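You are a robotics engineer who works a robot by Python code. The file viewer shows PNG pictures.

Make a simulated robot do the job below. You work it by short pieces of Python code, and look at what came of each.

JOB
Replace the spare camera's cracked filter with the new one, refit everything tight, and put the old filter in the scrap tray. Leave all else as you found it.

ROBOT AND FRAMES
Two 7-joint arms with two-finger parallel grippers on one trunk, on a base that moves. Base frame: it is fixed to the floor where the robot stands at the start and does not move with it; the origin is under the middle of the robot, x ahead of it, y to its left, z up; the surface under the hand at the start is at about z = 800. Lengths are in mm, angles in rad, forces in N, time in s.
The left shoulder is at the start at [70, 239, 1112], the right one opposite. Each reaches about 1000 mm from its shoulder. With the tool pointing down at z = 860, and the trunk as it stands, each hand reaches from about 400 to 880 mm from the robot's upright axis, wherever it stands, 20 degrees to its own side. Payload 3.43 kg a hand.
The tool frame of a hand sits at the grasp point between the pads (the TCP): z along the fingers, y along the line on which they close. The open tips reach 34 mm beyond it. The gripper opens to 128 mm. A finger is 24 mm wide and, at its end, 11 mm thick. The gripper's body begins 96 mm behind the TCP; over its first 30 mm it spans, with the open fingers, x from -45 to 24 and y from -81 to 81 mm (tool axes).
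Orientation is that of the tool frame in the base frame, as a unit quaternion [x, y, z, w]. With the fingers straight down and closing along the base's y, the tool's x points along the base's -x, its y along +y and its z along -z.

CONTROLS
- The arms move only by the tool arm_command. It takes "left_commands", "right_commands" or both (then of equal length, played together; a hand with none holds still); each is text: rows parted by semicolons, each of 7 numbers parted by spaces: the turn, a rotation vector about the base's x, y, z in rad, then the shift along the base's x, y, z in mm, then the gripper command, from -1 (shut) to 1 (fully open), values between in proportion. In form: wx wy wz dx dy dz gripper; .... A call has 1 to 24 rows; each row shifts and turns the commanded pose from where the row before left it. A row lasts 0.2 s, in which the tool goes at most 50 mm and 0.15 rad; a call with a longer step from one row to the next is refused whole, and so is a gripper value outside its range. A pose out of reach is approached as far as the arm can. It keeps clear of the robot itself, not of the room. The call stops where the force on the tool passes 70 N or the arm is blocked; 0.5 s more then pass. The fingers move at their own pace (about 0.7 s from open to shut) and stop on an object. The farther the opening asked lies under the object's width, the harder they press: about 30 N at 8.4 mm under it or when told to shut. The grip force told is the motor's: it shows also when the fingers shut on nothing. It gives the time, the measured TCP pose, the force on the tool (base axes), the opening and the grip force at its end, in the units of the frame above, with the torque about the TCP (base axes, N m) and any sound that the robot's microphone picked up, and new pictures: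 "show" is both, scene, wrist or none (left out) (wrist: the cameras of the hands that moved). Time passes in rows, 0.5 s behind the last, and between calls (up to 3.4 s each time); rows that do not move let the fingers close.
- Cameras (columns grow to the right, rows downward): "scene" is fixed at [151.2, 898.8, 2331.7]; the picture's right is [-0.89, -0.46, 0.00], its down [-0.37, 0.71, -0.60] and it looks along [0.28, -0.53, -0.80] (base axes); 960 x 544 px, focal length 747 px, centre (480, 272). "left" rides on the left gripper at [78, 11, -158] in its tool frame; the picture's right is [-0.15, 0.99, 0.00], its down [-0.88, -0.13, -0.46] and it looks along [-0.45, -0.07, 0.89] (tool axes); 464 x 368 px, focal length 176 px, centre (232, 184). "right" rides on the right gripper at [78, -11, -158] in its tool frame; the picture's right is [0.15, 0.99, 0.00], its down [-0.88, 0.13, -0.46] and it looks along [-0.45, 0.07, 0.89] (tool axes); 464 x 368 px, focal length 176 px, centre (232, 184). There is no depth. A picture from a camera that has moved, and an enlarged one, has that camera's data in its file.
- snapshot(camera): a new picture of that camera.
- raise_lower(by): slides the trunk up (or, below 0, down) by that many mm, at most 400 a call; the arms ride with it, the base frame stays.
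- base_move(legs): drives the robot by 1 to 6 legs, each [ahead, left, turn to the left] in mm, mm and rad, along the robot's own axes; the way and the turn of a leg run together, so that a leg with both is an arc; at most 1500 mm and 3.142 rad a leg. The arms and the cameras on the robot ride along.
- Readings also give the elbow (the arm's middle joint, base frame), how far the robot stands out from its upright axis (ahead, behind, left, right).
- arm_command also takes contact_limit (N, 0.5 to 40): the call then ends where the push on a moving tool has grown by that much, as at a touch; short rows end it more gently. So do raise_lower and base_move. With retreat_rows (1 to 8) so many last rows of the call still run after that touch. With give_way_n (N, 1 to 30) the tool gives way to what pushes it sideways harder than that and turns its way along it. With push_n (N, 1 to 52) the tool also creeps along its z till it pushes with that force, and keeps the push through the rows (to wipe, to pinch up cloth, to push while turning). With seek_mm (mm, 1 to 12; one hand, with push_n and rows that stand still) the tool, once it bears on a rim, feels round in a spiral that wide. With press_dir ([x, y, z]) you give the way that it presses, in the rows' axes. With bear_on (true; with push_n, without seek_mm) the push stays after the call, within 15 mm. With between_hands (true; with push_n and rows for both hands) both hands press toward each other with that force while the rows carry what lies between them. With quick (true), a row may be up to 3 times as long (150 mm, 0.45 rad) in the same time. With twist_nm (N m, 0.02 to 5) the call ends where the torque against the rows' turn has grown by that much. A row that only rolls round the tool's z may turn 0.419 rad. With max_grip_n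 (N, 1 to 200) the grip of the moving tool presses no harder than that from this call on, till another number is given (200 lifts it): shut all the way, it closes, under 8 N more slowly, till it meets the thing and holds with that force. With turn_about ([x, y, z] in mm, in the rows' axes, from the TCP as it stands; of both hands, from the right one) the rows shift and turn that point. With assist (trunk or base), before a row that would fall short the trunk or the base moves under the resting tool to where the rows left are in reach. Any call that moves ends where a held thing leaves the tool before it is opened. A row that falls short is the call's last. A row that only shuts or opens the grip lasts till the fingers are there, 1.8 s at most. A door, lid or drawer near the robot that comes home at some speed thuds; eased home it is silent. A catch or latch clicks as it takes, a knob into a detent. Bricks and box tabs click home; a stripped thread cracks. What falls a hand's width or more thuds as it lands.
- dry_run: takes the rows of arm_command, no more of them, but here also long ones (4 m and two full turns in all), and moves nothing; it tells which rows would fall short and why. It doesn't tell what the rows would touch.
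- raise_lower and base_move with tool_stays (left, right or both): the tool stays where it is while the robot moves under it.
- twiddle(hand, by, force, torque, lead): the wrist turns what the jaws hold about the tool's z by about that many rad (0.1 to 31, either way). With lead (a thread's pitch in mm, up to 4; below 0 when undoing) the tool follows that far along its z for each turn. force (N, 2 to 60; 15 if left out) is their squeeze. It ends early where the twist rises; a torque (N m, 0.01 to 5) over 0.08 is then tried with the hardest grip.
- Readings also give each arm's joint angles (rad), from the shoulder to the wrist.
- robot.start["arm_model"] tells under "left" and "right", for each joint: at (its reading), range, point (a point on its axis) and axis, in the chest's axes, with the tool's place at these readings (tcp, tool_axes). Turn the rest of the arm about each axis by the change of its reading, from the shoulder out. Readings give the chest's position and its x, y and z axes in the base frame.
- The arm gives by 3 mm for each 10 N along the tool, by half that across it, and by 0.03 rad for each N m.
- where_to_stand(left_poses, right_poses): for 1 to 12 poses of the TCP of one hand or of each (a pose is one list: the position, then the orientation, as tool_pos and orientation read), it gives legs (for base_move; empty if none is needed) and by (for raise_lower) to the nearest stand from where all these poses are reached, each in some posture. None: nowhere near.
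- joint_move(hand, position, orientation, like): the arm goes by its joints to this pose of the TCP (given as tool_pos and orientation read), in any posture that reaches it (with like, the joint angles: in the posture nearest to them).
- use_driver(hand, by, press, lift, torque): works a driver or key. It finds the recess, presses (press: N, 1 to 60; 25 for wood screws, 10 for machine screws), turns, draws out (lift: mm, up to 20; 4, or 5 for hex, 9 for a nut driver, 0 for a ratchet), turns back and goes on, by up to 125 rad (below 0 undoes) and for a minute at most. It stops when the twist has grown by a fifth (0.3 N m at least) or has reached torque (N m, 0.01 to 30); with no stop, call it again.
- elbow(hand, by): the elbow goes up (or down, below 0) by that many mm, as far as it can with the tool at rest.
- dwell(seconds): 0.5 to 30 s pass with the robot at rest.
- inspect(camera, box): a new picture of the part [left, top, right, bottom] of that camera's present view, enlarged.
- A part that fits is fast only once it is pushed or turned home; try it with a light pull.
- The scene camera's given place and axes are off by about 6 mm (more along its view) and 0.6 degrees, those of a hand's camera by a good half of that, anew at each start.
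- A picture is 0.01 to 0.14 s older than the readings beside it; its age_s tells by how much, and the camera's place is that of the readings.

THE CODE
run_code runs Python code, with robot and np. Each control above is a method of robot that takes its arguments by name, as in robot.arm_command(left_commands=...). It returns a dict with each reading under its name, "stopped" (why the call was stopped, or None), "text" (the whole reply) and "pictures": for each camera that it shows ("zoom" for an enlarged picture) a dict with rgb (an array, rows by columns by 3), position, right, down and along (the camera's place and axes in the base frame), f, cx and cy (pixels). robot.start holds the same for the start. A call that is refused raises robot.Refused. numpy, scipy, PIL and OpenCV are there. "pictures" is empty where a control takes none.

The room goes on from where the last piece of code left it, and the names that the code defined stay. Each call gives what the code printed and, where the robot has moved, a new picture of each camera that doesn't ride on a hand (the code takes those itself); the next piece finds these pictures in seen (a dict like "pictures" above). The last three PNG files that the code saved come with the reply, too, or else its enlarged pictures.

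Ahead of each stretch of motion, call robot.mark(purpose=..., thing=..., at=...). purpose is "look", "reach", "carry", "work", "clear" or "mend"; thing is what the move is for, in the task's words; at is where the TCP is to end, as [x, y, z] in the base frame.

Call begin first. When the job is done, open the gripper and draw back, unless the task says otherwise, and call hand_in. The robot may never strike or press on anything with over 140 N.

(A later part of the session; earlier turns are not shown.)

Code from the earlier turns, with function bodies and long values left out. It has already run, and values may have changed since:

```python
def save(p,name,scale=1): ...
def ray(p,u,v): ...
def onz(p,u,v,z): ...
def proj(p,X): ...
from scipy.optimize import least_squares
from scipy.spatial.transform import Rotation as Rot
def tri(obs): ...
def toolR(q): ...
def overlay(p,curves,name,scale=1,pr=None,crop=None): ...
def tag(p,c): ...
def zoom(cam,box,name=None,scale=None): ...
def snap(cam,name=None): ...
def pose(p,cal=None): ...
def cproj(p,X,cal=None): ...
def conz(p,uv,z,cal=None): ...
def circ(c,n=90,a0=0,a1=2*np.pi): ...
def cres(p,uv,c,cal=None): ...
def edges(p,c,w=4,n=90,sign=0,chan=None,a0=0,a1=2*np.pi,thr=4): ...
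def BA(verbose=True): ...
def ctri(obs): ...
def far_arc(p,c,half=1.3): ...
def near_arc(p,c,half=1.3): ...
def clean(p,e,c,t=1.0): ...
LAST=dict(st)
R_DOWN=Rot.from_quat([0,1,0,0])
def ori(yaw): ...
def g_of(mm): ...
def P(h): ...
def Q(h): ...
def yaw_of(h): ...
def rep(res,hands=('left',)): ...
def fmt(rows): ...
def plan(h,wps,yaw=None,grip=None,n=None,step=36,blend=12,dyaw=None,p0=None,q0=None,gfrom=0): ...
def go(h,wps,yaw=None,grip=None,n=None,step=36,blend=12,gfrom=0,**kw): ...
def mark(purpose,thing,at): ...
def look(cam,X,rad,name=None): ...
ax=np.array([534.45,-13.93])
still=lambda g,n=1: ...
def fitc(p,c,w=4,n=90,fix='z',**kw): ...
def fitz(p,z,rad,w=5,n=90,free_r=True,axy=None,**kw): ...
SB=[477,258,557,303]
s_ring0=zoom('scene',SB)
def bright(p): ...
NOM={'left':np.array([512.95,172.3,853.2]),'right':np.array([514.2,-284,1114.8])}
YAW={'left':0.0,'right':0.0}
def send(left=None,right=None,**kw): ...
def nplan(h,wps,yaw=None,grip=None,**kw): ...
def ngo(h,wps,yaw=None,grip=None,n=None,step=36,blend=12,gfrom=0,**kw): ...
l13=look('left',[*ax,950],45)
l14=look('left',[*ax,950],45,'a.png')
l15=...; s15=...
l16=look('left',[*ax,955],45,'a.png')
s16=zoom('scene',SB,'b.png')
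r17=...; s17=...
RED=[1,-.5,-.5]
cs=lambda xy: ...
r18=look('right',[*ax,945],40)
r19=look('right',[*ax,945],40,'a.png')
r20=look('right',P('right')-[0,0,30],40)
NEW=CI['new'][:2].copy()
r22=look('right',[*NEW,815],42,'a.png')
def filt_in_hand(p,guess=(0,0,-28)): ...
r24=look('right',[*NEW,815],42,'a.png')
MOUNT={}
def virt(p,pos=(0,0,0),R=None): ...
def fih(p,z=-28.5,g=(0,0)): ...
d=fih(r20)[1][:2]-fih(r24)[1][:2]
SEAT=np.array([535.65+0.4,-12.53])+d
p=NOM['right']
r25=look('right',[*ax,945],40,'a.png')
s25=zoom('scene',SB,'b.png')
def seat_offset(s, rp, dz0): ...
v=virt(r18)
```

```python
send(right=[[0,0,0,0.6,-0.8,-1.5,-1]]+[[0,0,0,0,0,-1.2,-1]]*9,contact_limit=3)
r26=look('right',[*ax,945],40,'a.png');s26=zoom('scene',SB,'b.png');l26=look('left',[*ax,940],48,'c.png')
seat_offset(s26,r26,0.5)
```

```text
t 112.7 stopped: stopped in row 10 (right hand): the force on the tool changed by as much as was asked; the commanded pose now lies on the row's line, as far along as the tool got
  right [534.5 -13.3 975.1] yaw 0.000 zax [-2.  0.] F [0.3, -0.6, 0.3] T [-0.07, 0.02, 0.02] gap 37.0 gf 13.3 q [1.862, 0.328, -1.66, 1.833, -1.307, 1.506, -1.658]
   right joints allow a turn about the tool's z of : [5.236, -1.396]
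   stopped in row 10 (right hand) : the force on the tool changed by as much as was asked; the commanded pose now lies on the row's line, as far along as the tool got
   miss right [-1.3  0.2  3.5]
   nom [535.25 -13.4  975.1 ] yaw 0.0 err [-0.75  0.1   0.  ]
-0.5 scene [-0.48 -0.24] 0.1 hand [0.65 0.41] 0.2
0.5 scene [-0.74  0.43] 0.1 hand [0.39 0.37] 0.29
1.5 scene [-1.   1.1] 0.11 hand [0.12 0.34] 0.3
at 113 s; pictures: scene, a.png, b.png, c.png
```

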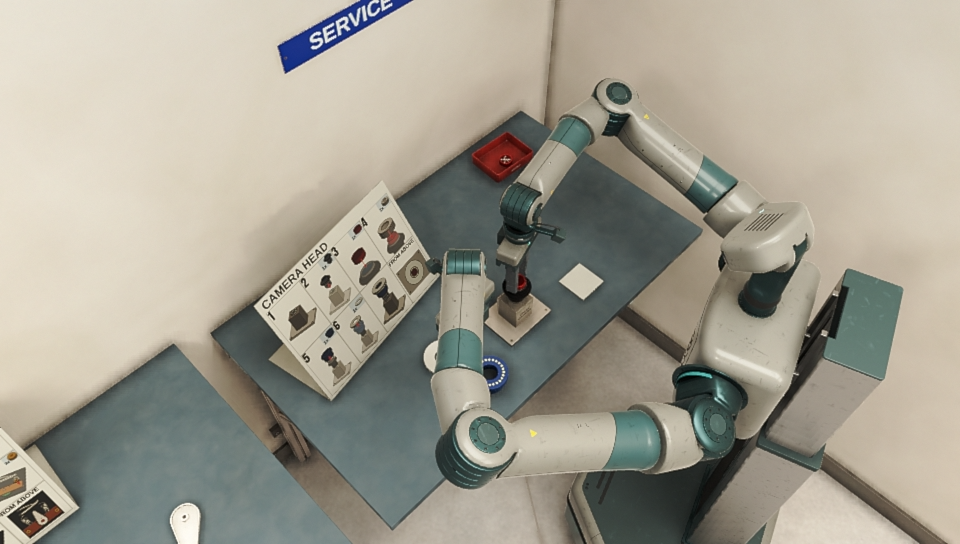

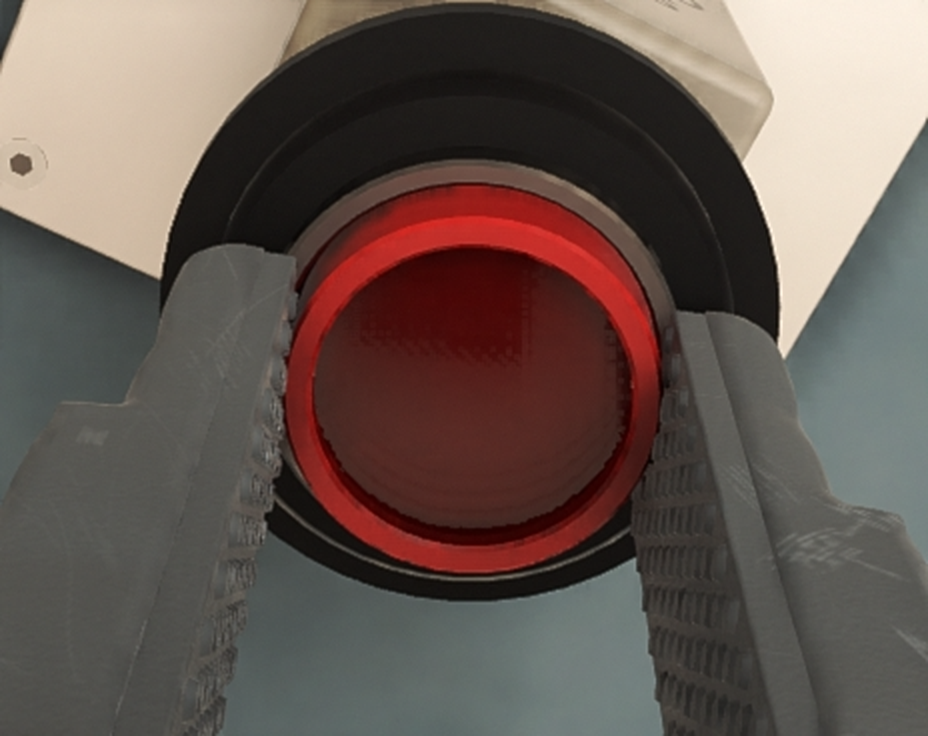

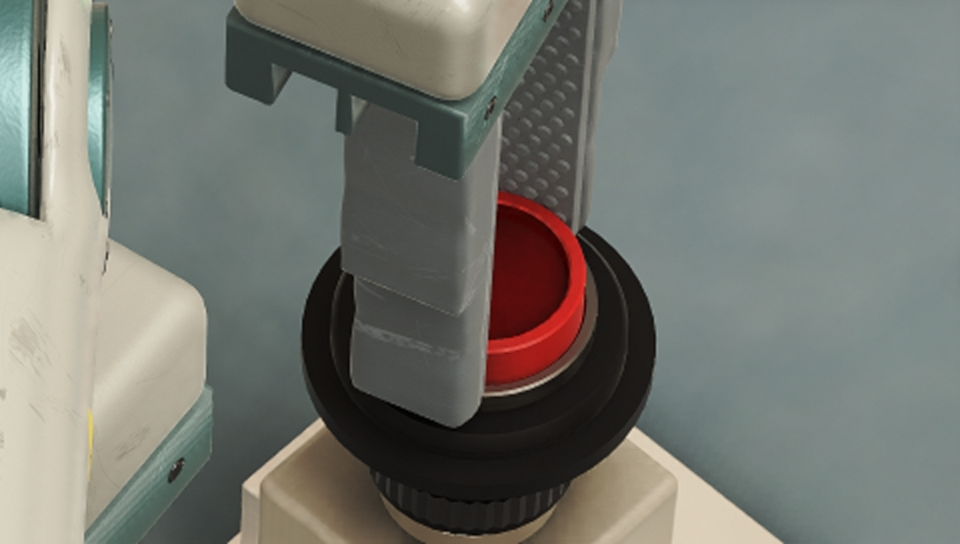

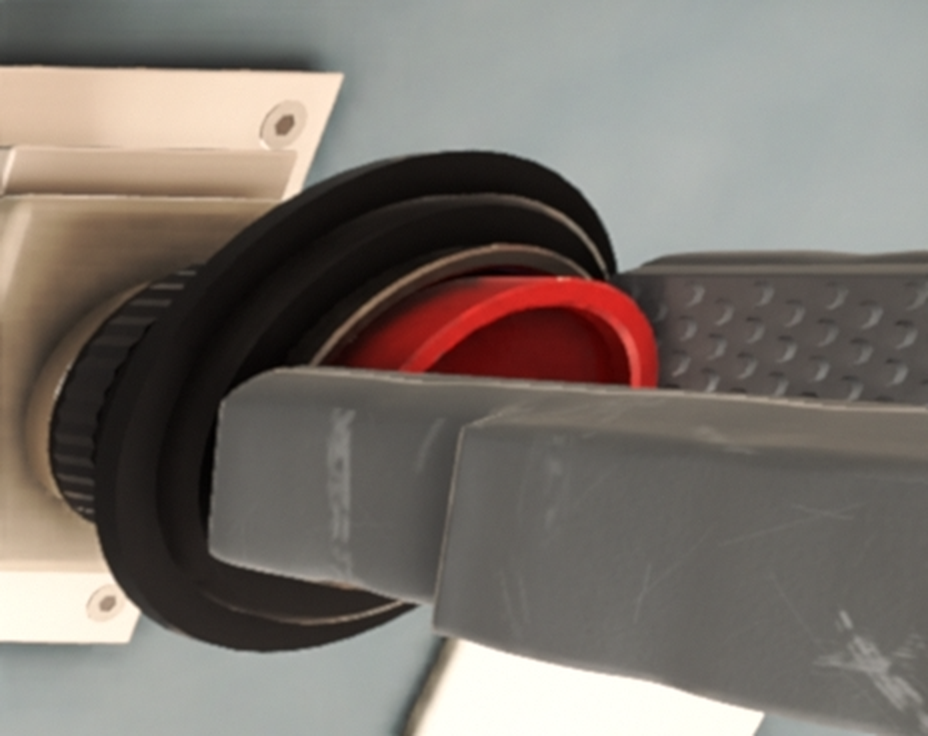

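```python
RPARK=np.array([500,-290,1090.])
mark('clear','new filter',RPARK)
send(right=still(g_of(48)))
p=NOM['right']
rr=nplan('right',[[p[0],p[1]-2,1015],RPARK],n=10,blend=10)
mark('clear','new filter',RPARK)
send(right=rr)
s27=zoom('scene',SB,'a.png')
print('filter',fitc(s27,[*ax,949,19],6,fix='both',sign=-1,chan=RED,thr=2,a0=-2.9,a1=-1.25),fitc(s17,[*ax,949,19],6,fix='both',sign=-1,chan=RED,thr=2,a0=-2.9,a1=-1.25))
r27=look('right',[*ax,940],48,'b.png')
l27=look('left',P('left')-[0,0,22],42,'c.png')
def tiltfit(p,z,specs):
    v=virt(p);E=[]
    for rad,kw in specs:
        c=fitc(v,[1.5,0,z,rad],9,**kw)[0];E.append((c,edges(v,c,2.5,90,**kw)))
    def f(x):
        Rt=Rot.from_rotvec([x[2],x[3],0]);o=np.array([x[0],x[1],z])
        w=virt(p,-Rt.inv().apply(o),Rt.inv()*R_DOWN)
        return np.concatenate([cres(w,e,np.array([0,0,0,x[4+i]])) for i,(c,e) in enumerate(E)])
    s=least_squares(f,[*E[0][0][:2],0,0]+[c[3] for c,e in E],loss='cauchy',f_scale=.3,x_scale=[1,1,.02,.02]+[1]*len(E))
    return s.x*([1,1,1000,1000]+[1]*len(E)),np.median(np.abs(s.fun))
for n,p,z in (('l13',l13,-19),('l14',l14,-19),('l15',l15,-19),('l16',l16,-21),('l27',l27,-21)):
    print(n,tiltfit(p,z,[(27.7,dict(sign=-1,thr=3))]),tiltfit(p,z,[(15.2,dict(sign=1,thr=3))]))
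```

```text
t 113.2 stopped: None
  right [533.6 -13.4 973.6] yaw 0.000 zax [-4.  0.] F [0.2, -0.8, -0.2] T [0.02, -0.01, 0.02] gap 47.9 gf 0.1 q [1.862, 0.328, -1.66, 1.833, -1.306, 1.506, -1.656]
   left_mean force : [0.41, -0.1, -0.39]
   right_mean force : [0.08, -0.45, 0.2]
   right joints allow a turn about the tool's z of : [5.236, -1.396]
   miss right [-0.9 -0.1 -1.5]
   nom [535.25 -13.4  975.1 ] yaw 0.0 err [-1.65  0.   -1.5 ]
t 116.6 stopped: None
  right [ 499.9 -290.4 1091.3] yaw 0.000 zax [-4.  0.] F [-0.5, 0.1, -1.2] T [-0.01, 0.03, 0.0] gap 47.9 gf 0.1 q [2.047, 0.934, -1.571, 1.981, -1.152, 1.803, -2.046]
   right joints allow a turn about the tool's z of : [5.411, -1.047]
   miss right [ 1.55 -0.4   2.8 ]
   nom [ 500. -290. 1090.] yaw 0.0 err [-0.1 -0.4  1.3]
filter (array([533.82, -13.59, 949.  ,  19.  ]), 0.1, 90) (array([534.4 , -13.82, 949.  ,  19.  ]), 0.1, 90)
l13 (array([ -1.64,   1.02,   1.99, -17.5 ,  27.45]), np.float64(0.1969022302422273)) (array([-1.6 ,  1.02,  0.23,  2.3 , 14.8 ]), np.float64(0.16936965899667816))
l14 (array([ -1.51,   0.51,   4.13, -27.71,  27.36]), np.float64(0.2472914772336996)) (array([-1.42,  0.6 , -2.82,  8.92, 14.84]), np.float64(0.2011045138142396))
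l15 (array([ -1.5 ,   0.57,  -2.83, -31.31,  27.35]), np.float64(0.209356493355892)) (array([-1.42,  0.5 ,  7.79, 18.12, 14.89]), np.float64(0.17185080642788914))
l16 (array([ 0.17,  0.47,  5.6 , 14.08, 27.34]), np.float64(0.06446203918443266)) (array([ 0.05,  0.48,  8.65,  5.07, 15.18]), np.float64(0.08768607773425026))
l27 (array([ 0.11,  0.48,  7.63, 21.29, 27.32]), np.float64(0.1024136750922373)) (array([ 0.07,  0.46,  9.78, 13.48, 15.22]), np.float64(0.06911249983940246))
at 117 s; pictures: scene, a.png, b.png, c.png
```

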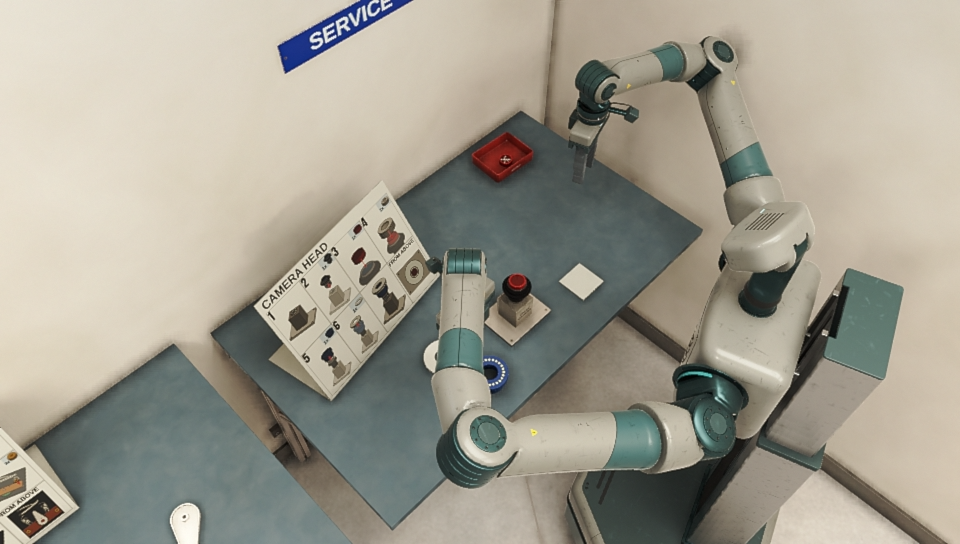

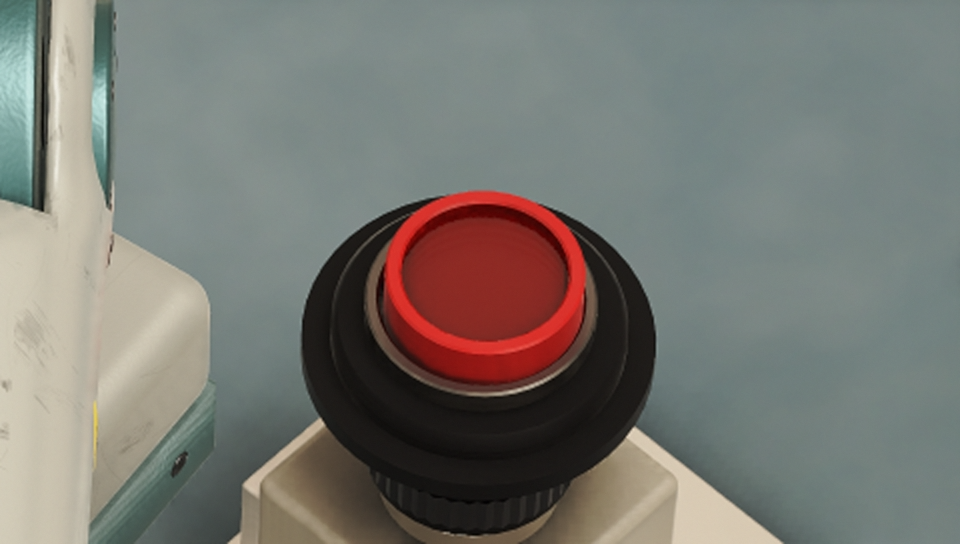

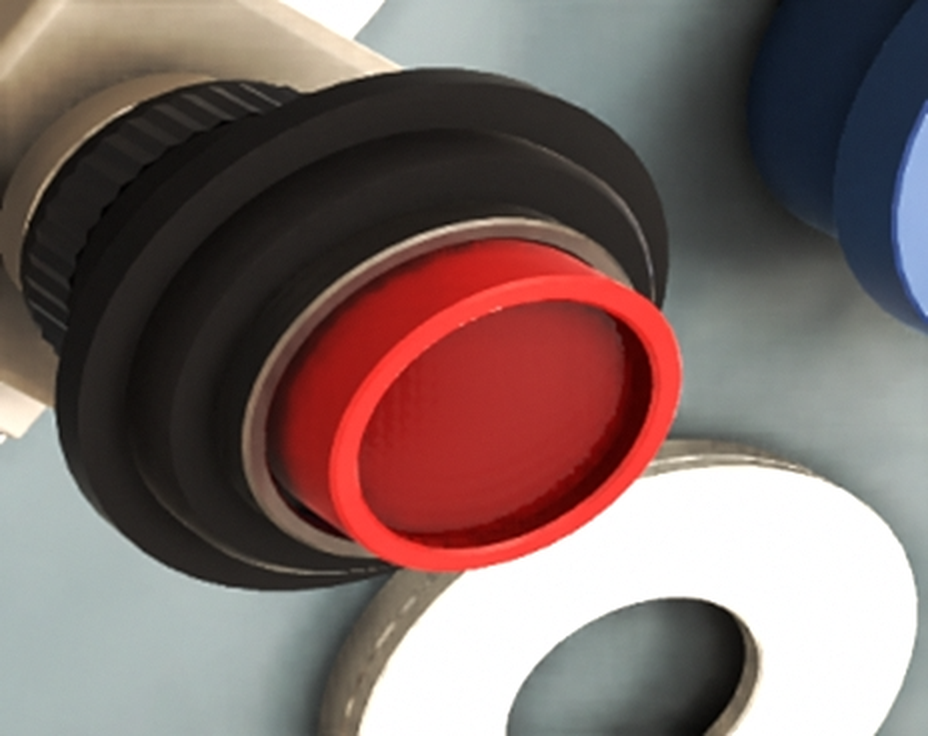

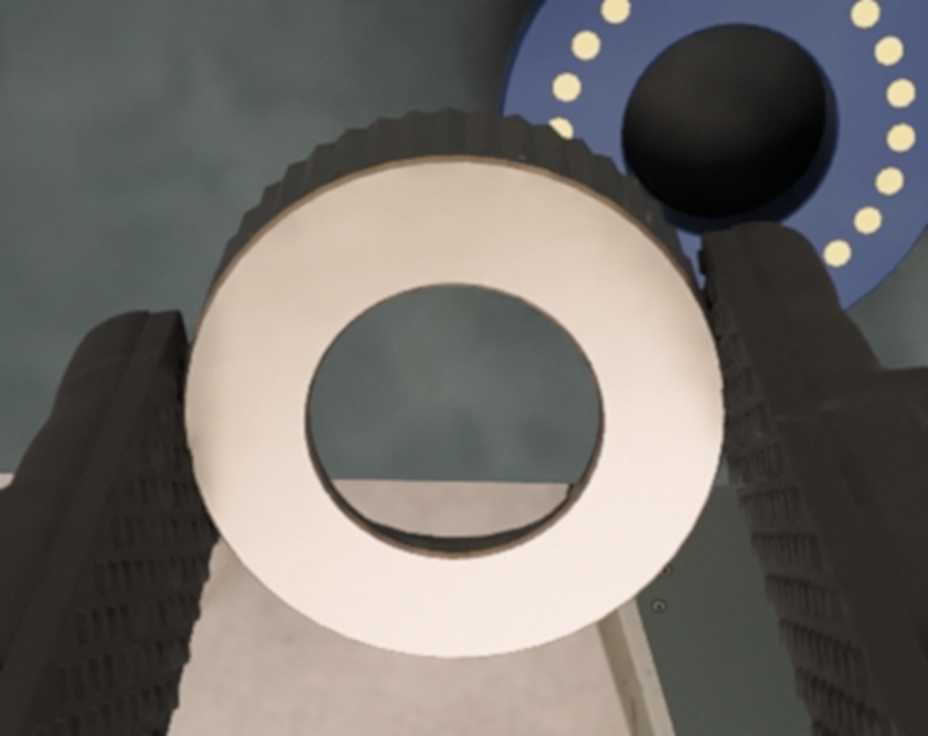

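```python
RXY=np.array([533.1,-15.4])
mark('carry','knurled retaining ring, onto the lens',[*RXY,977])
rows=nplan('left',[[RXY[0],RXY[1]+12,1022],[*RXY,995]],blend=12)
for r_ in rows: r_[0]+=-0.0105/len(rows); r_[1]+=-0.010/len(rows)
send(left=rows+still(-1))
l28=look('left',[*ax,960],48,'a.png');s28=zoom('scene',SB,'b.png');r28=look('right',[*ax,950],55,'c.png')
def ring_offset(lp,s,ztop,zin=-20.5):
    v=virt(lp,R=ori(YAW['left']))
    g=fitc(v,[0,0,zin,27.3],9,sign=-1,thr=3)
    for z in (ztop-1,ztop,ztop+1):
        k=fitc(v,[0,0,zin-(z-922),34],12,fix='both',sign=1,thr=1,**near_arc(v,(0,0),1.1))
        a=fitc(s,[*ax,z,27.62],8,fix='both',sign=-1,thr=2,a0=-2.9,a1=-2.0)
        print(z,'ring',g[0],'ring-flange',g[0][:2]-k[0][:2],k[1],'scene',a[0][:2]-ax,a[1])
ring_offset(l28,s28,974.5);print('ref off');ring_offset(l16,s16,961.4)
```

```text
t 119.8 stopped: None
  left [533.5 -14.2 994.9] yaw 2.997 zax [-2.28 -3.85] F [-0.1, 0.4, -0.7] T [0.03, 0.02, 0.02] gap 54.3 gf 29.2 q [2.004, 0.25, -1.796, 1.778, -1.176, 1.382, 1.299]
   left joints allow a turn about the tool's z of : [4.363, -2.269]
   miss left [-0.5  2.2  0.5]
   nom [533.1 -15.4 995. ] yaw 2.995 err [ 0.4  1.2 -0.1]
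973.5 ring [  0.04  -0.53 -20.5   27.18] ring-flange [ 0.84 -1.55] 0.2 scene [-0.8  -0.45] 0.2
974.5 ring [  0.04  -0.53 -20.5   27.18] ring-flange [ 1.02 -1.58] 0.21 scene [-1.06  0.23] 0.2
975.5 ring [  0.04  -0.53 -20.5   27.18] ring-flange [ 1.19 -1.61] 0.29 scene [-1.31  0.92] 0.2
ref off
960.4 ring [  0.01  -0.54 -20.5   27.18] ring-flange [ 0.95 -0.73] 0.2 scene [-0.39 -0.5 ] 0.19
961.4 ring [  0.01  -0.54 -20.5   27.18] ring-flange [ 1.12 -0.79] 0.21 scene [-0.64  0.18] 0.2
962.4 ring [  0.01  -0.54 -20.5   27.18] ring-flange [ 1.3  -0.85] 0.3 scene [-0.89  0.85] 0.2
at 120 s; pictures: scene, a.png, b.png, c.png
```

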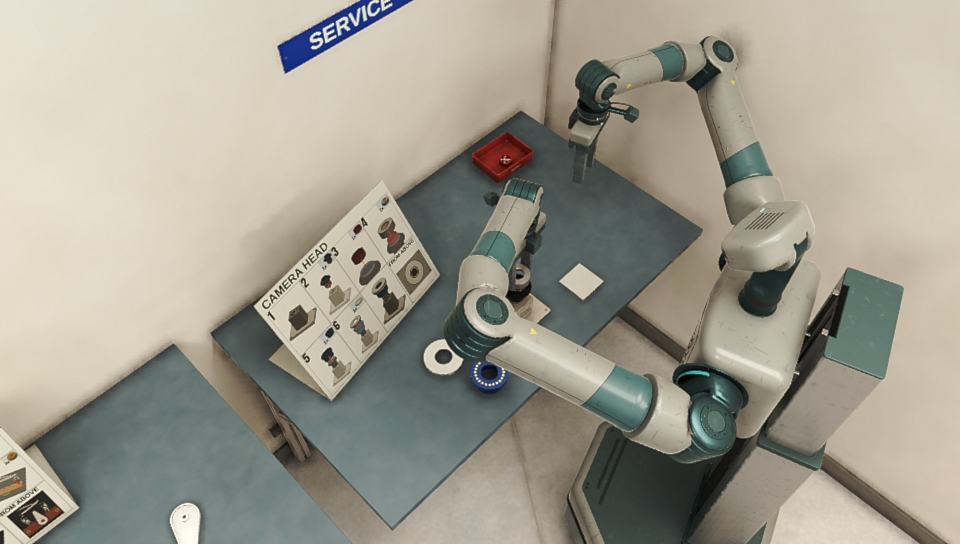

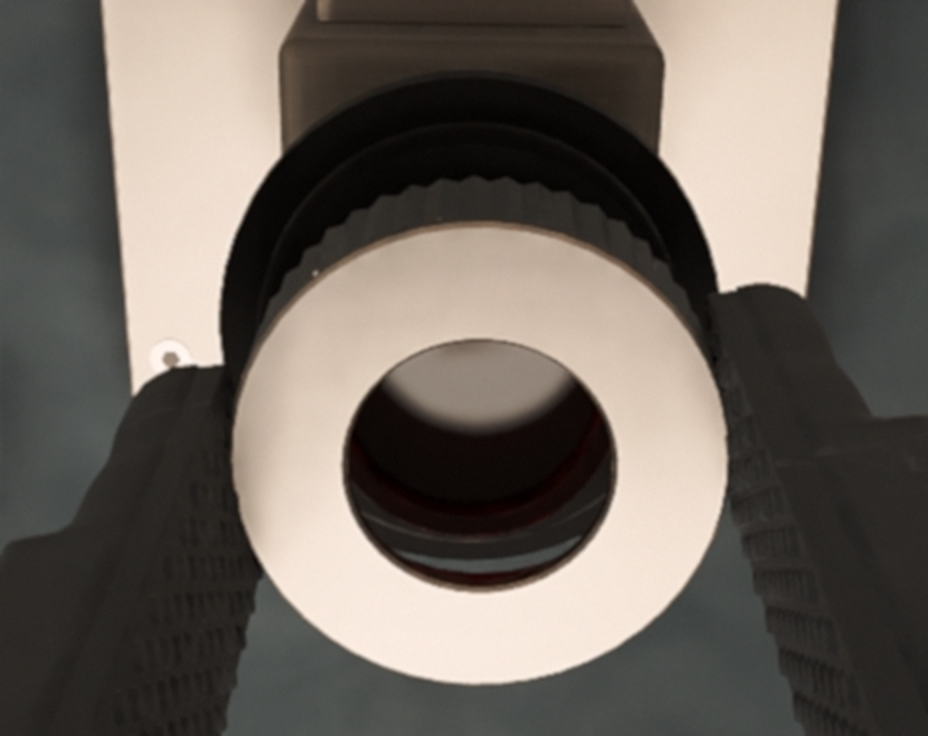

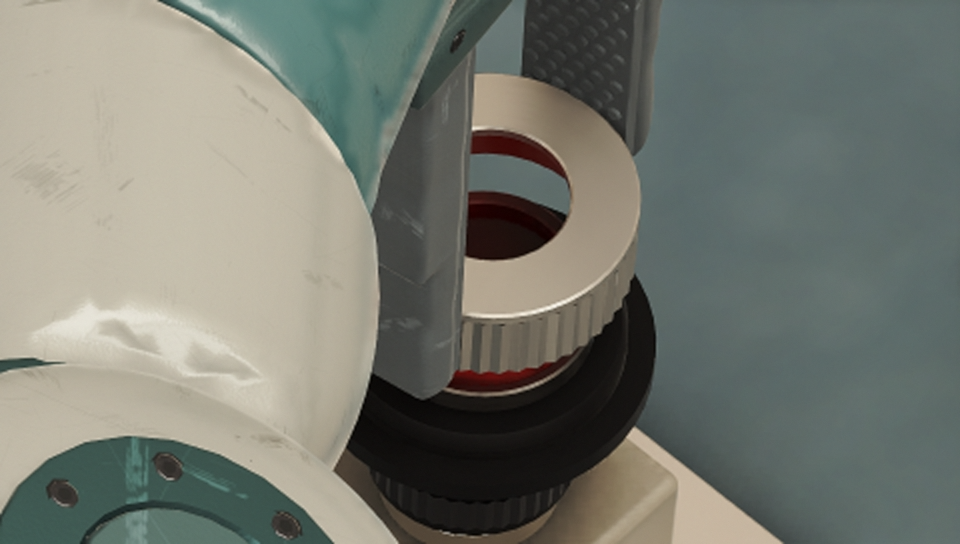

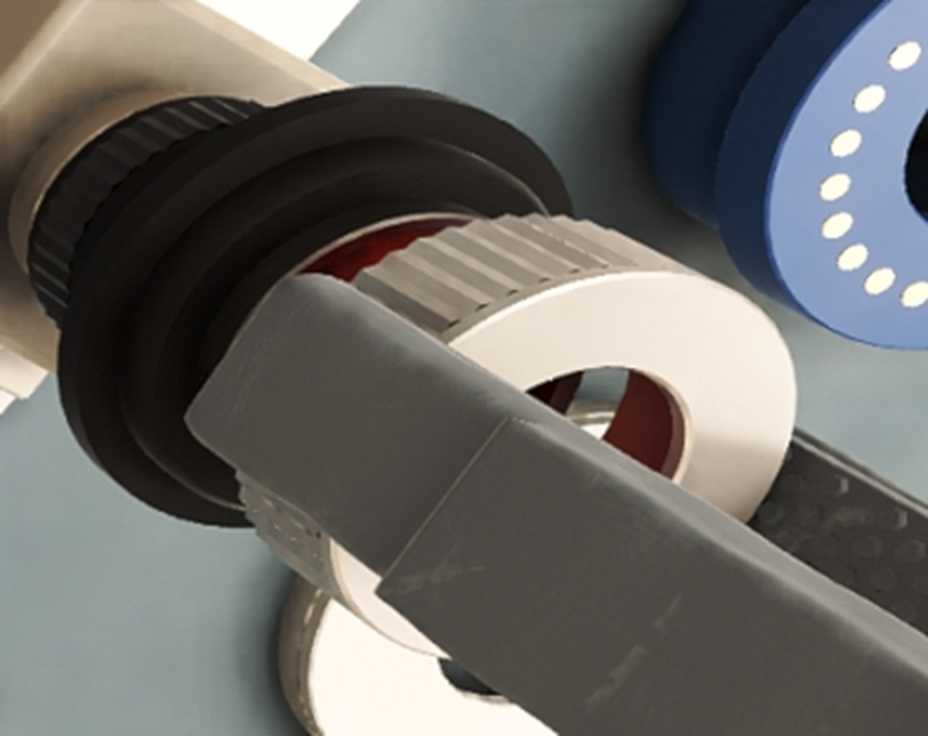

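```python
def rf(lp,z,zin):
    v=virt(lp)
    g=fitc(v,[-.7,.5,zin,27.3],9,sign=-1,thr=3)
    k=fitc(v,[0,0,zin-(z-922),34],14,fix='both',sign=1,thr=1,**near_arc(v,(0,0),1.1))
    return g[0][:2]-k[0][:2],k[1]
for n,p,z,zin in(('l13',l13,952.5,-19),('l14',l14,952.5,-19),('l15',l15,952.6,-19),('l16',l16,961.4,-20.5),('l28',l28,973.5,-20.5),('l28',l28,974.5,-20.5)): print(n,rf(p,z,zin))
for s_,z in((s_ring0,952.5),(s15,952.6)): print(fitc(s_,[*ax,z,27.62],8,fix='both',sign=-1,thr=2,a0=-2.9,a1=-2.0)[0][:2]-ax)
```

```text
l13 (array([-0.61,  0.08]), 0.3)
l14 (array([-0.6 ,  0.11]), 0.4)
l15 (array([-0.54,  0.15]), 0.31)
l16 (array([-1.22,  0.62]), 0.21)
l28 (array([-1.06,  1.41]), 0.2)
l28 (array([-1.24,  1.41]), 0.2)
[-0.55  0.45]
[-0.6   0.26]
at 120 s; pictures: none, as the robot has not moved
```

```python
send(left=[[0,0,0,-0.1,1.15,-3,-1]]+[[0,0,0,0,0,-3,-1]]*3+[[0,0,0,0,0,-1.3,-1]]*7,contact_limit=4)
l29=look('left',[*ax,955],48,'a.png');s29=zoom('scene',SB,'b.png');r29=look('right',[*ax,945],55,'c.png')
def ring_z(s,z0): 
    a=fitc(s,[*ax,z0,27.62],10,fix='both',sign=-1,thr=2,a0=-2.9,a1=-2.0)[0]
    d=a[:2]-ax-[-0.58,0.35];u=np.array([-0.255,0.68]);dz=-(d@u)/(u@u)
    return round(z0+dz,2),d+u*dz
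z,dd=ring_z(s29,957);print(z,dd,rf(l29,z,-20.5))
```

```text
t 122.4 stopped: stopped in row 11 (left hand): the force on the tool changed by as much as was asked; the commanded pose now lies on the row's line, as far along as the tool got
  left [532.7 -15.  976.9] yaw 2.995 zax [-4.14 -1.7 ] F [-1.9, -1.1, 0.2] T [0.01, 0.05, -0.02] gap 54.3 gf 29.3 q [1.99, 0.248, -1.822, 1.791, -1.196, 1.351, 1.302]
   left joints allow a turn about the tool's z of : [4.363, -2.269]
   stopped in row 11 (left hand) : the force on the tool changed by as much as was asked; the commanded pose now lies on the row's line, as far along as the tool got
   miss left [-0.7  -1.95  3.1 ]
   nom [533.   -14.25 976.9 ] yaw 2.995 err [-0.3  -0.75  0.  ]
955.89 [0.05 0.02] (array([-1.26,  0.32]), 0.2)
at 122 s; pictures: scene, a.png, b.png, c.png
```

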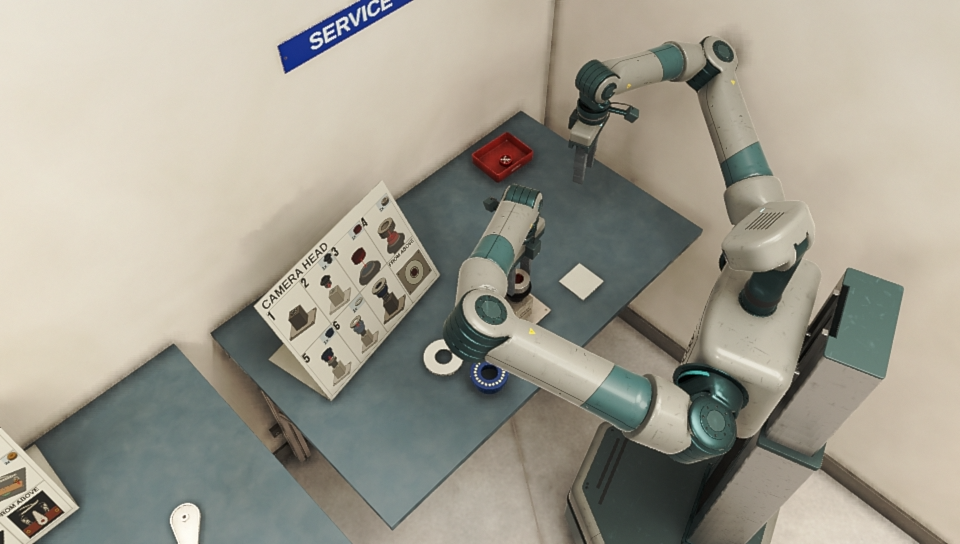

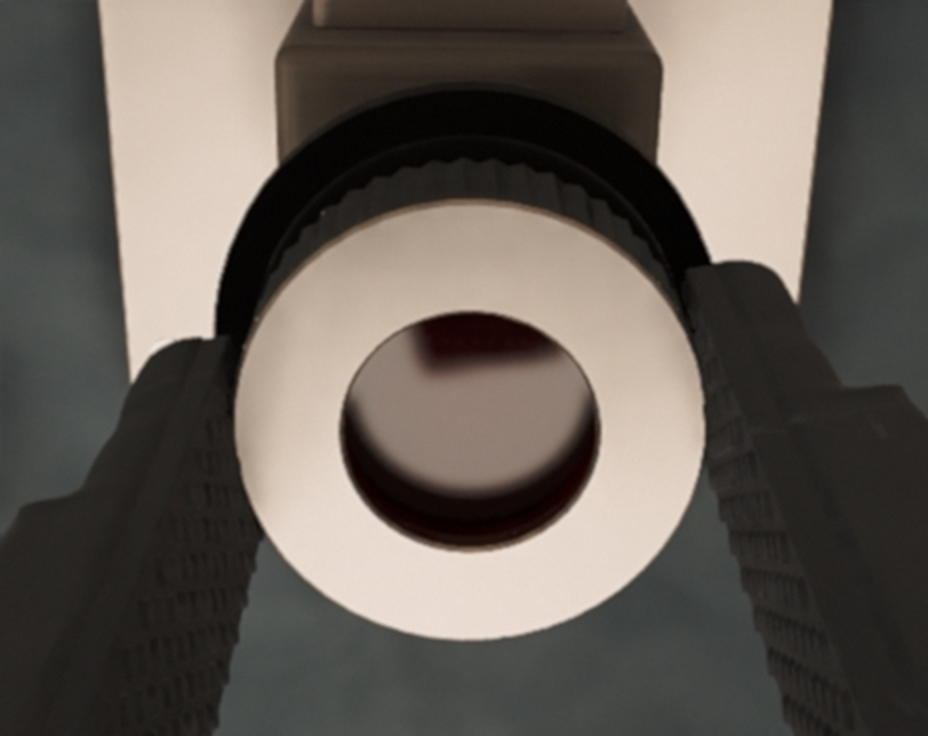

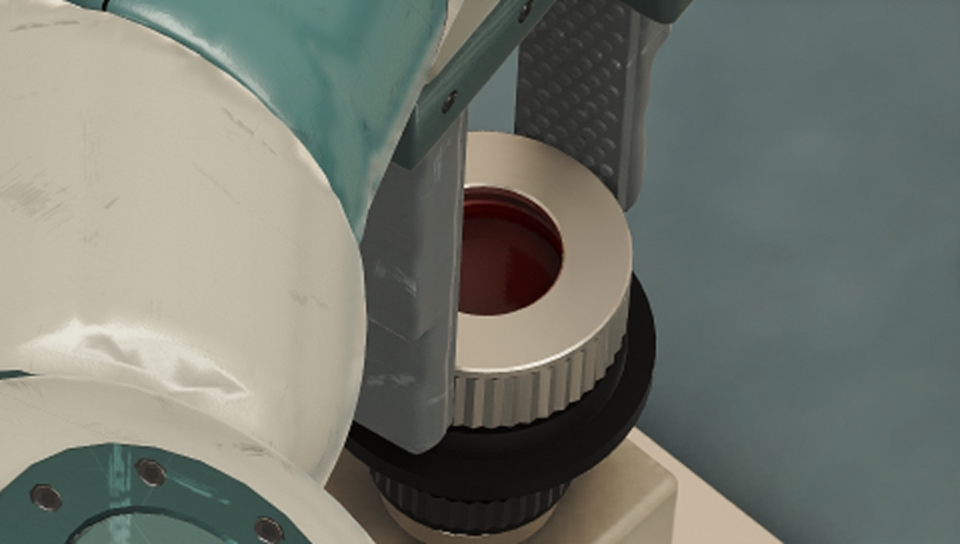

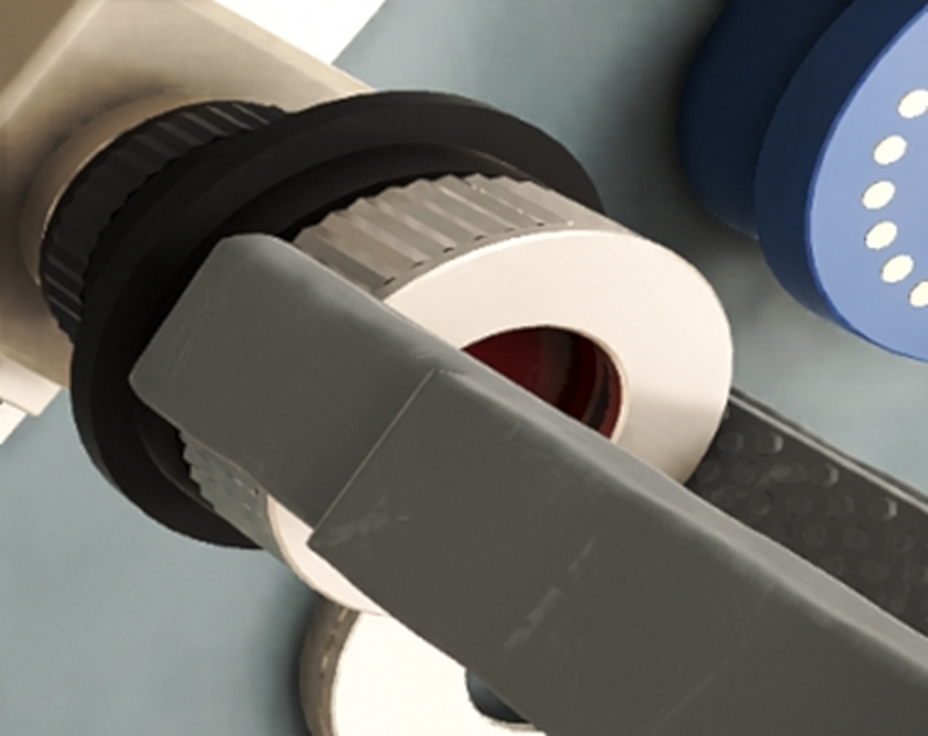

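```python
def turn_rows(total,pitch,g,vmax=0.38,dz0=0):
    n=1
    while True:
        v=np.minimum(np.minimum(np.arange(n)+.8,np.arange(n)[::-1]+.8)/2.0,1);v=v/v.sum()*total
        if np.abs(v).max()<=vmax: break
        n+=1
    rows=[[0,0,a,0,0,a/(2*np.pi)*pitch,g] for a in v]
    rows[0][5]+=dz0
    return rows
mark('work','knurled retaining ring, screw it tight',[*RXY,973])
rows=[[0,0,-0.1,-0.2,-0.1,-1.0,-1]]+turn_rows(-3.9,1.1,-1,0.3)
print(robot.dry_run(left_commands=fmt(rows))['text'])
try:
    send(left=rows,twist_nm=0.3)
except robot.Refused as e: print('refused',e)
l30=look('left',[*ax,955],48,'a.png');s30=zoom('scene',SB,'b.png');r30=look('right',[*ax,945],55,'c.png')
print(ring_z(s30,955))
```

```text
every row is in reach
t 126.2 stopped: None
  left [533.7 -14.1 976.6] yaw -1.006 zax [ 4.47 -0.18] F [-3.3, -3.6, 3.9] T [0.02, -0.03, 0.04] gap 54.3 gf 29.4 q [1.719, 0.269, -1.477, 1.796, -1.408, 1.665, -2.608]
   left joints allow a turn about the tool's z of : [0.349, -6.283]
   miss left [1.2  1.   1.38]
   nom [532.8  -14.35 975.22] yaw -1.005 err [0.9  0.25 1.38]
(np.float64(955.72), array([0.6 , 0.22]))
at 126 s; pictures: scene, a.png, b.png, c.png
```

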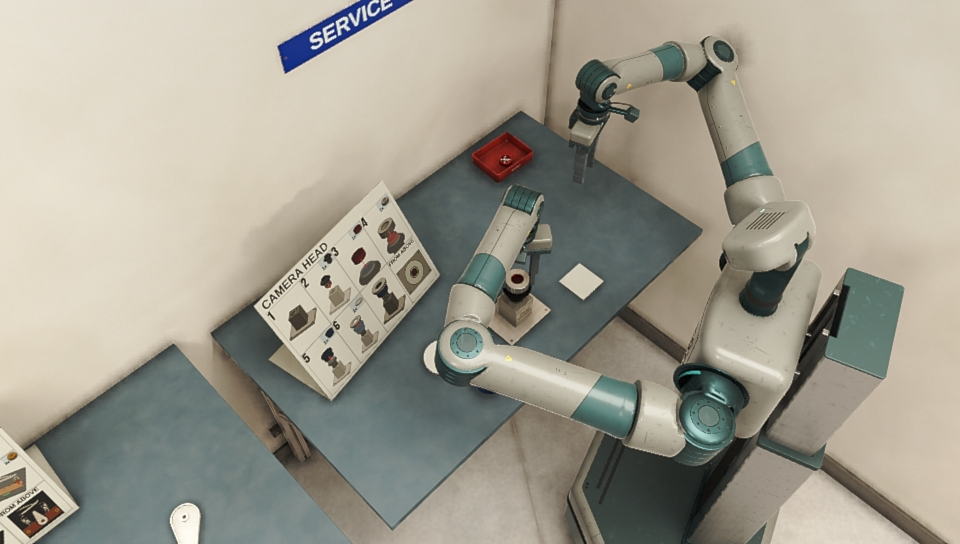

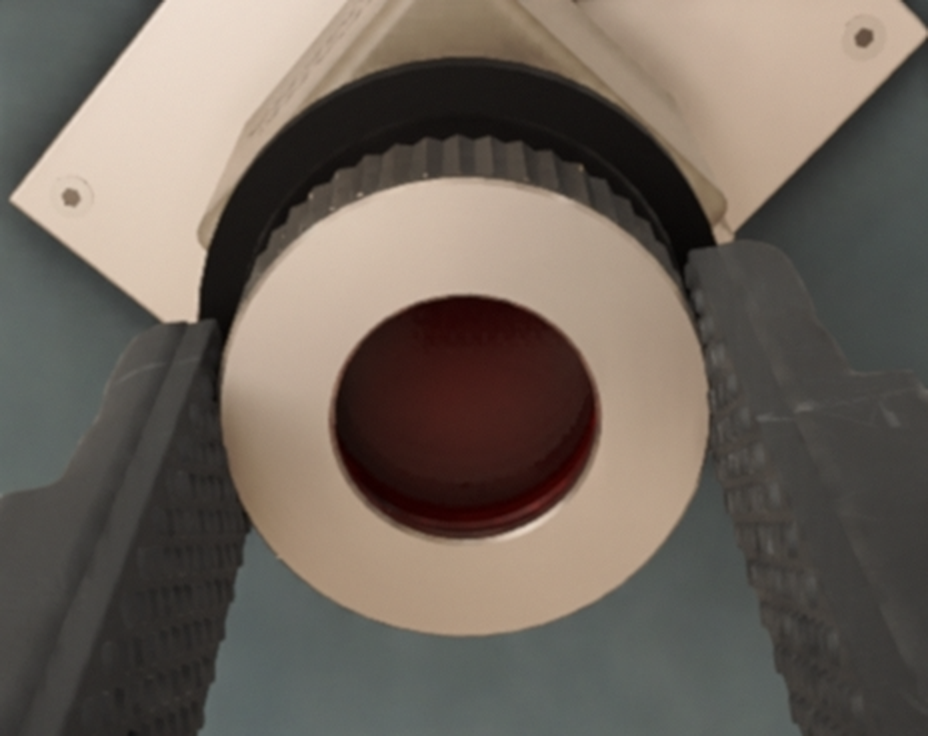

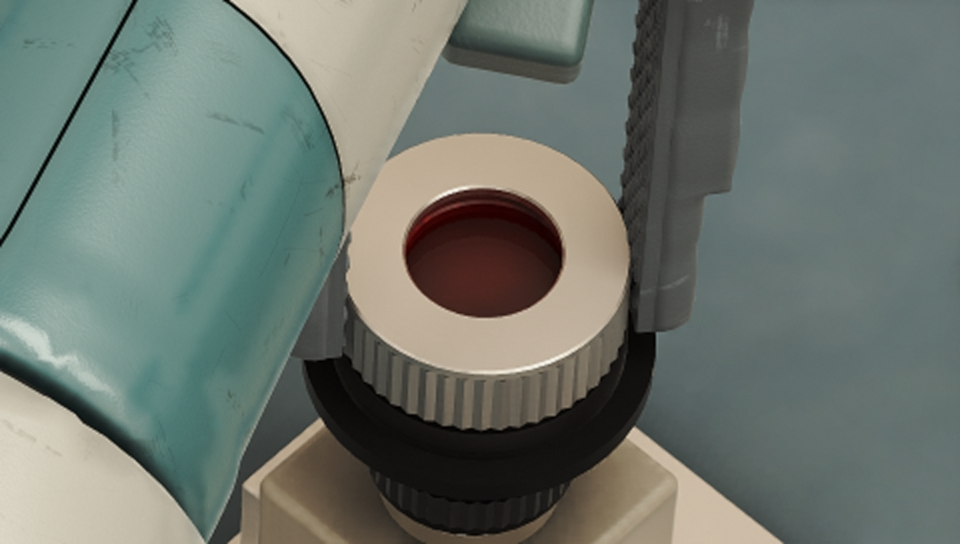

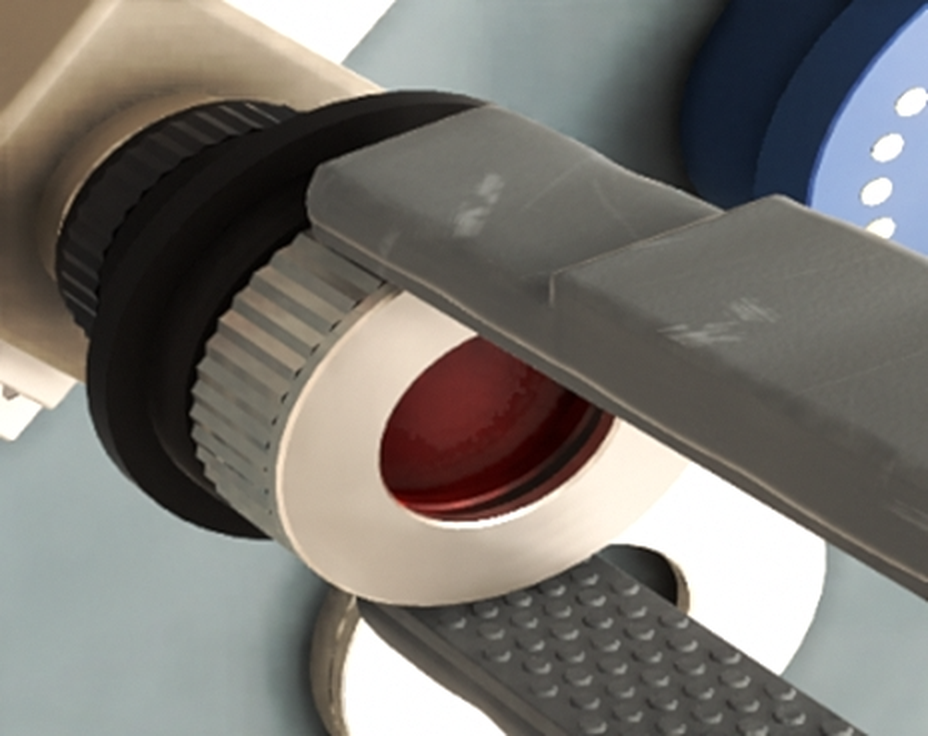

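```python
def ring_z2(s,z0):
    a=fitc(s,[*ax,z0,27.62],8,fix='both',sign=-1,thr=2,a0=-2.4,a1=-0.6)[0]
    b=fitc(s_ring0,[*ax,952.5,27.62],8,fix='both',sign=-1,thr=2,a0=-2.4,a1=-0.6)[0]
    d=a[:2]-b[:2];u=np.array([-0.255,0.68]);dz=-(d@u)/(u@u)
    return round(z0+dz,2),d+u*dz
print(ring_z2(s30,955))
TURNED=4.0
for k in range(2):
    go_=g_of(64)
    back=turn_rows(5.3,0,go_,0.41)
    if k==0: back[0][3:5]=[-0.35,-0.35]
    d=robot.dry_run(left_commands=fmt(back))['text'];print(d)
    if 'every row' not in d: break
    send(left=still(go_)+back+still(-1),max_grip_n=11)
    if LAST['stopped'] or abs(LAST['left_finger_gap']-55)>1.5: break
    send(left=turn_rows(-5.3,1.1,-1,0.36,dz0=-0.3),twist_nm=0.25)
    if LAST['stopped']: break
    TURNED+=5.3
    s31=zoom('scene',SB,'ab'[k]+'.png');z=ring_z2(s31,954.3-k);print('turned',TURNED,z)
    if z[0]<953.7: break
```

```text
(np.float64(954.78), array([0.09, 0.04]))
every row is in reach
t 132.0 stopped: None
  left [533.4 -13.5 975.2] yaw -1.987 zax [-3.86  2.26] F [-1.9, 0.7, -0.6] T [0.0, -0.09, -0.02] gap 55.9 gf 9.1 q [2.086, 0.213, -1.951, 1.787, -1.108, 1.241, 2.552]
   left joints allow a turn about the tool's z of : [5.585, -1.047]
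   miss left [ 0.05  0.95 -1.4 ]
   nom [532.45 -14.7  975.22] yaw 4.295 err [ 0.95  1.2  -0.02]
t 136.0 stopped: None
  left [532.9 -13.  974.1] yaw -1.012 zax [-2.72 -0.78] F [-2.5, -2.0, 1.6] T [0.02, -0.01, 0.05] gap 55.9 gf 9.5 q [1.709, 0.267, -1.466, 1.792, -1.41, 1.676, -2.615]
   left joints allow a turn about the tool's z of : [0.349, -6.283]
   miss left [-0.5   0.5   0.13]
   nom [532.45 -14.7  973.99] yaw -1.005 err [0.45 1.7  0.11]
turned 9.3 (np.float64(953.99), array([0.1 , 0.04]))
every row is in reach
t 141.2 stopped: None
  left [533.1 -13.7 973.9] yaw -1.988 zax [-3.86  2.26] F [-1.0, -2.4, -0.3] T [-0.02, -0.07, 0.04] gap 54.7 gf 9.0 q [2.077, 0.216, -1.943, 1.792, -1.121, 1.246, 2.56]
   left joints allow a turn about the tool's z of : [5.585, -1.047]
   miss left [ 0.2 -0.7 -0.2]
   nom [532.45 -14.7  973.99] yaw 4.295 err [ 0.65  1.   -0.09]
t 145.2 stopped: None
  left [534.  -14.  973.1] yaw -1.012 zax [-0.19 -4.47] F [-1.5, -3.0, 4.7] T [0.01, -0.03, 0.03] gap 54.7 gf 8.8 q [1.7, 0.269, -1.461, 1.796, -1.421, 1.676, -2.613]
   left joints allow a turn about the tool's z of : [0.349, -6.283]
   miss left [ 0.9  -0.3   0.43]
   nom [532.45 -14.7  972.76] yaw -1.005 err [1.55 0.7  0.34]
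turned 14.600000000000001 (np.float64(953.11), array([0.1 , 0.04]))
at 145 s; pictures: scene, a.png, b.png
```

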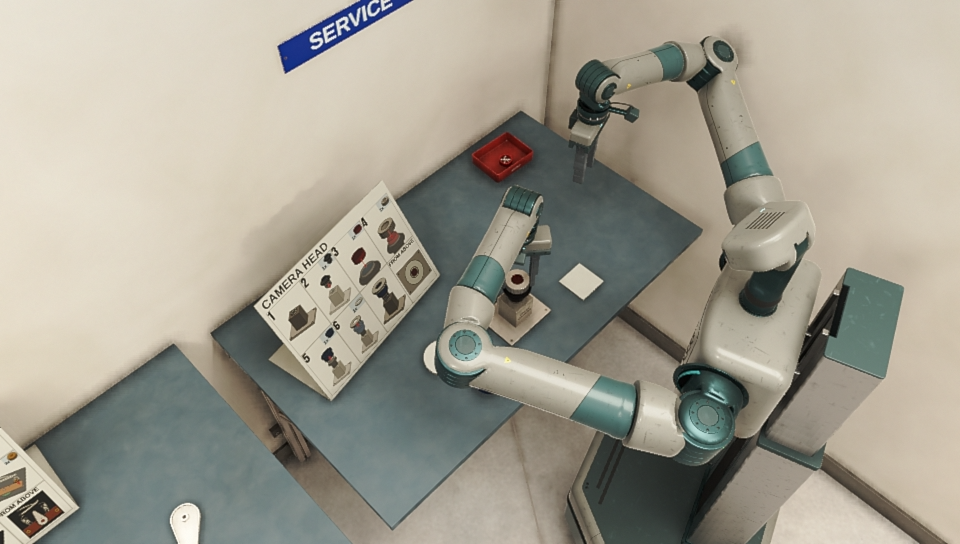

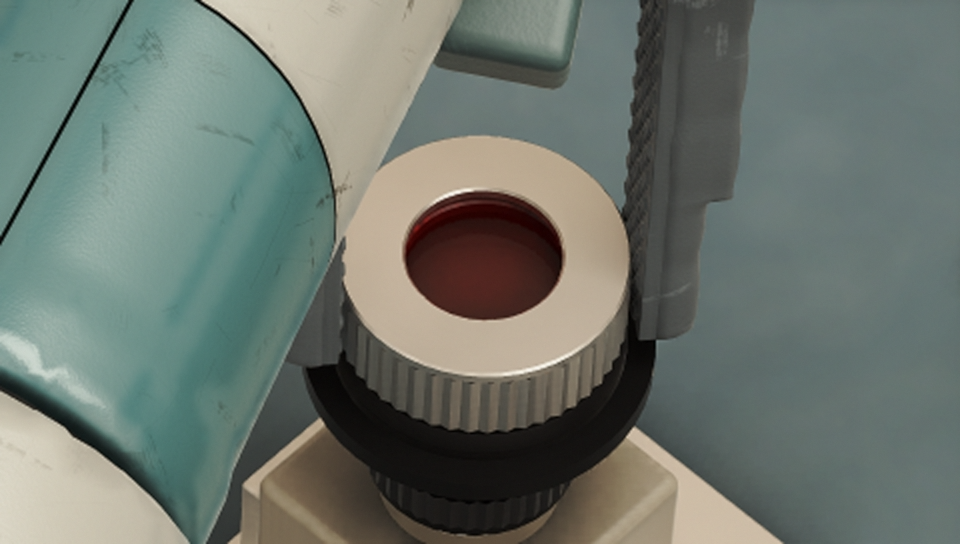

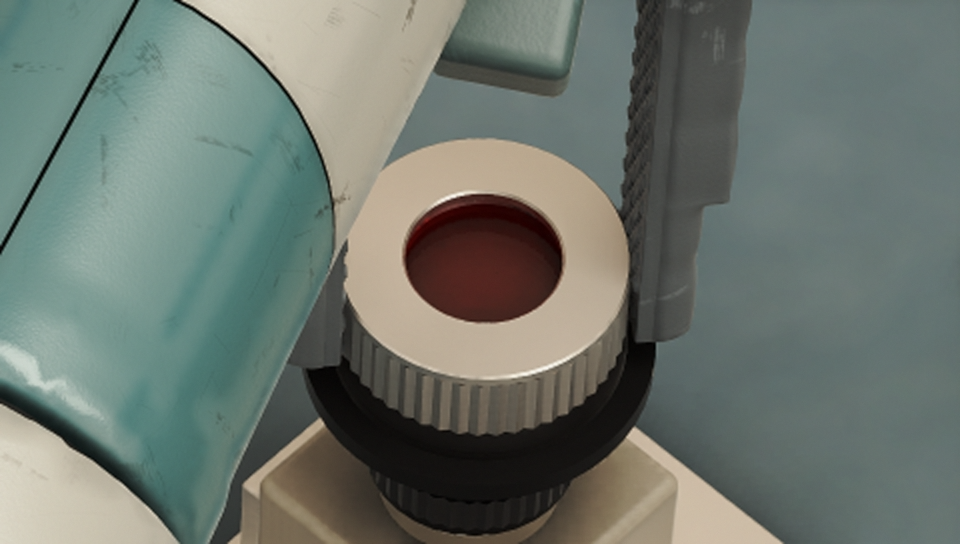

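```python
go_=g_of(64)
back=turn_rows(4.9,0,go_,0.41);back[0][3:5]=[-0.25,-0.25]
send(left=still(go_)+back+still(-1),max_grip_n=22)
if not LAST['stopped']:
    seq=[.15,.3]+[.35]*6+[.28,.2,.14,.1]+[.08]*12
    y0=YAW['left']
    send(left=[[0,0,-a,0,0,-a/(2*np.pi),-1] for a in seq],twist_nm=0.3)
    print('turned in this stroke',y0-yaw_of('left'),'of',sum(seq))
s32=zoom('scene',SB,'a.png');print(ring_z(s32,952.5),ring_z2(s32,952.5));l32=look('left',[*ax,950],45,'b.png')
```

```text
t 150.7 stopped: None
  left [534.7 -12.1 970.7] yaw -2.394 zax [-2.19  5.59] F [-2.8, -0.6, -0.2] T [-0.02, 0.01, 0.01] gap 55.4 gf 18.2 q [1.998, 0.239, -1.848, 1.791, -1.192, 1.333, 2.196]
   left joints allow a turn about the tool's z of : [5.236, -1.396]
   miss left [ 0.95  2.15 -2.4 ]
   nom [532.2  -14.95 972.76] yaw 3.895 err [ 2.5   2.85 -2.06]
t 156.2 stopped: None
  left [533.5 -12.9 970. ] yaw -0.327 zax [-2.62 -3.62] F [-1.9, 0.3, 0.5] T [-0.14, 0.18, 0.16] gap 55.4 gf 18.0 q [1.717, 0.271, -1.489, 1.798, -1.407, 1.651, -1.929]
   left joints allow a turn about the tool's z of : [1.047, -5.585]
   miss left [-1.2  -0.8  -0.03]
   nom [532.2  -14.95 972.09] yaw -0.335 err [ 1.3   2.05 -2.09]
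turned in this stroke 4.2228057740366385 of 4.2299999999999995
(np.float64(952.58), array([-0., -0.])) (np.float64(952.51), array([-0.05, -0.02]))
at 156 s; pictures: scene, a.png, b.png
```

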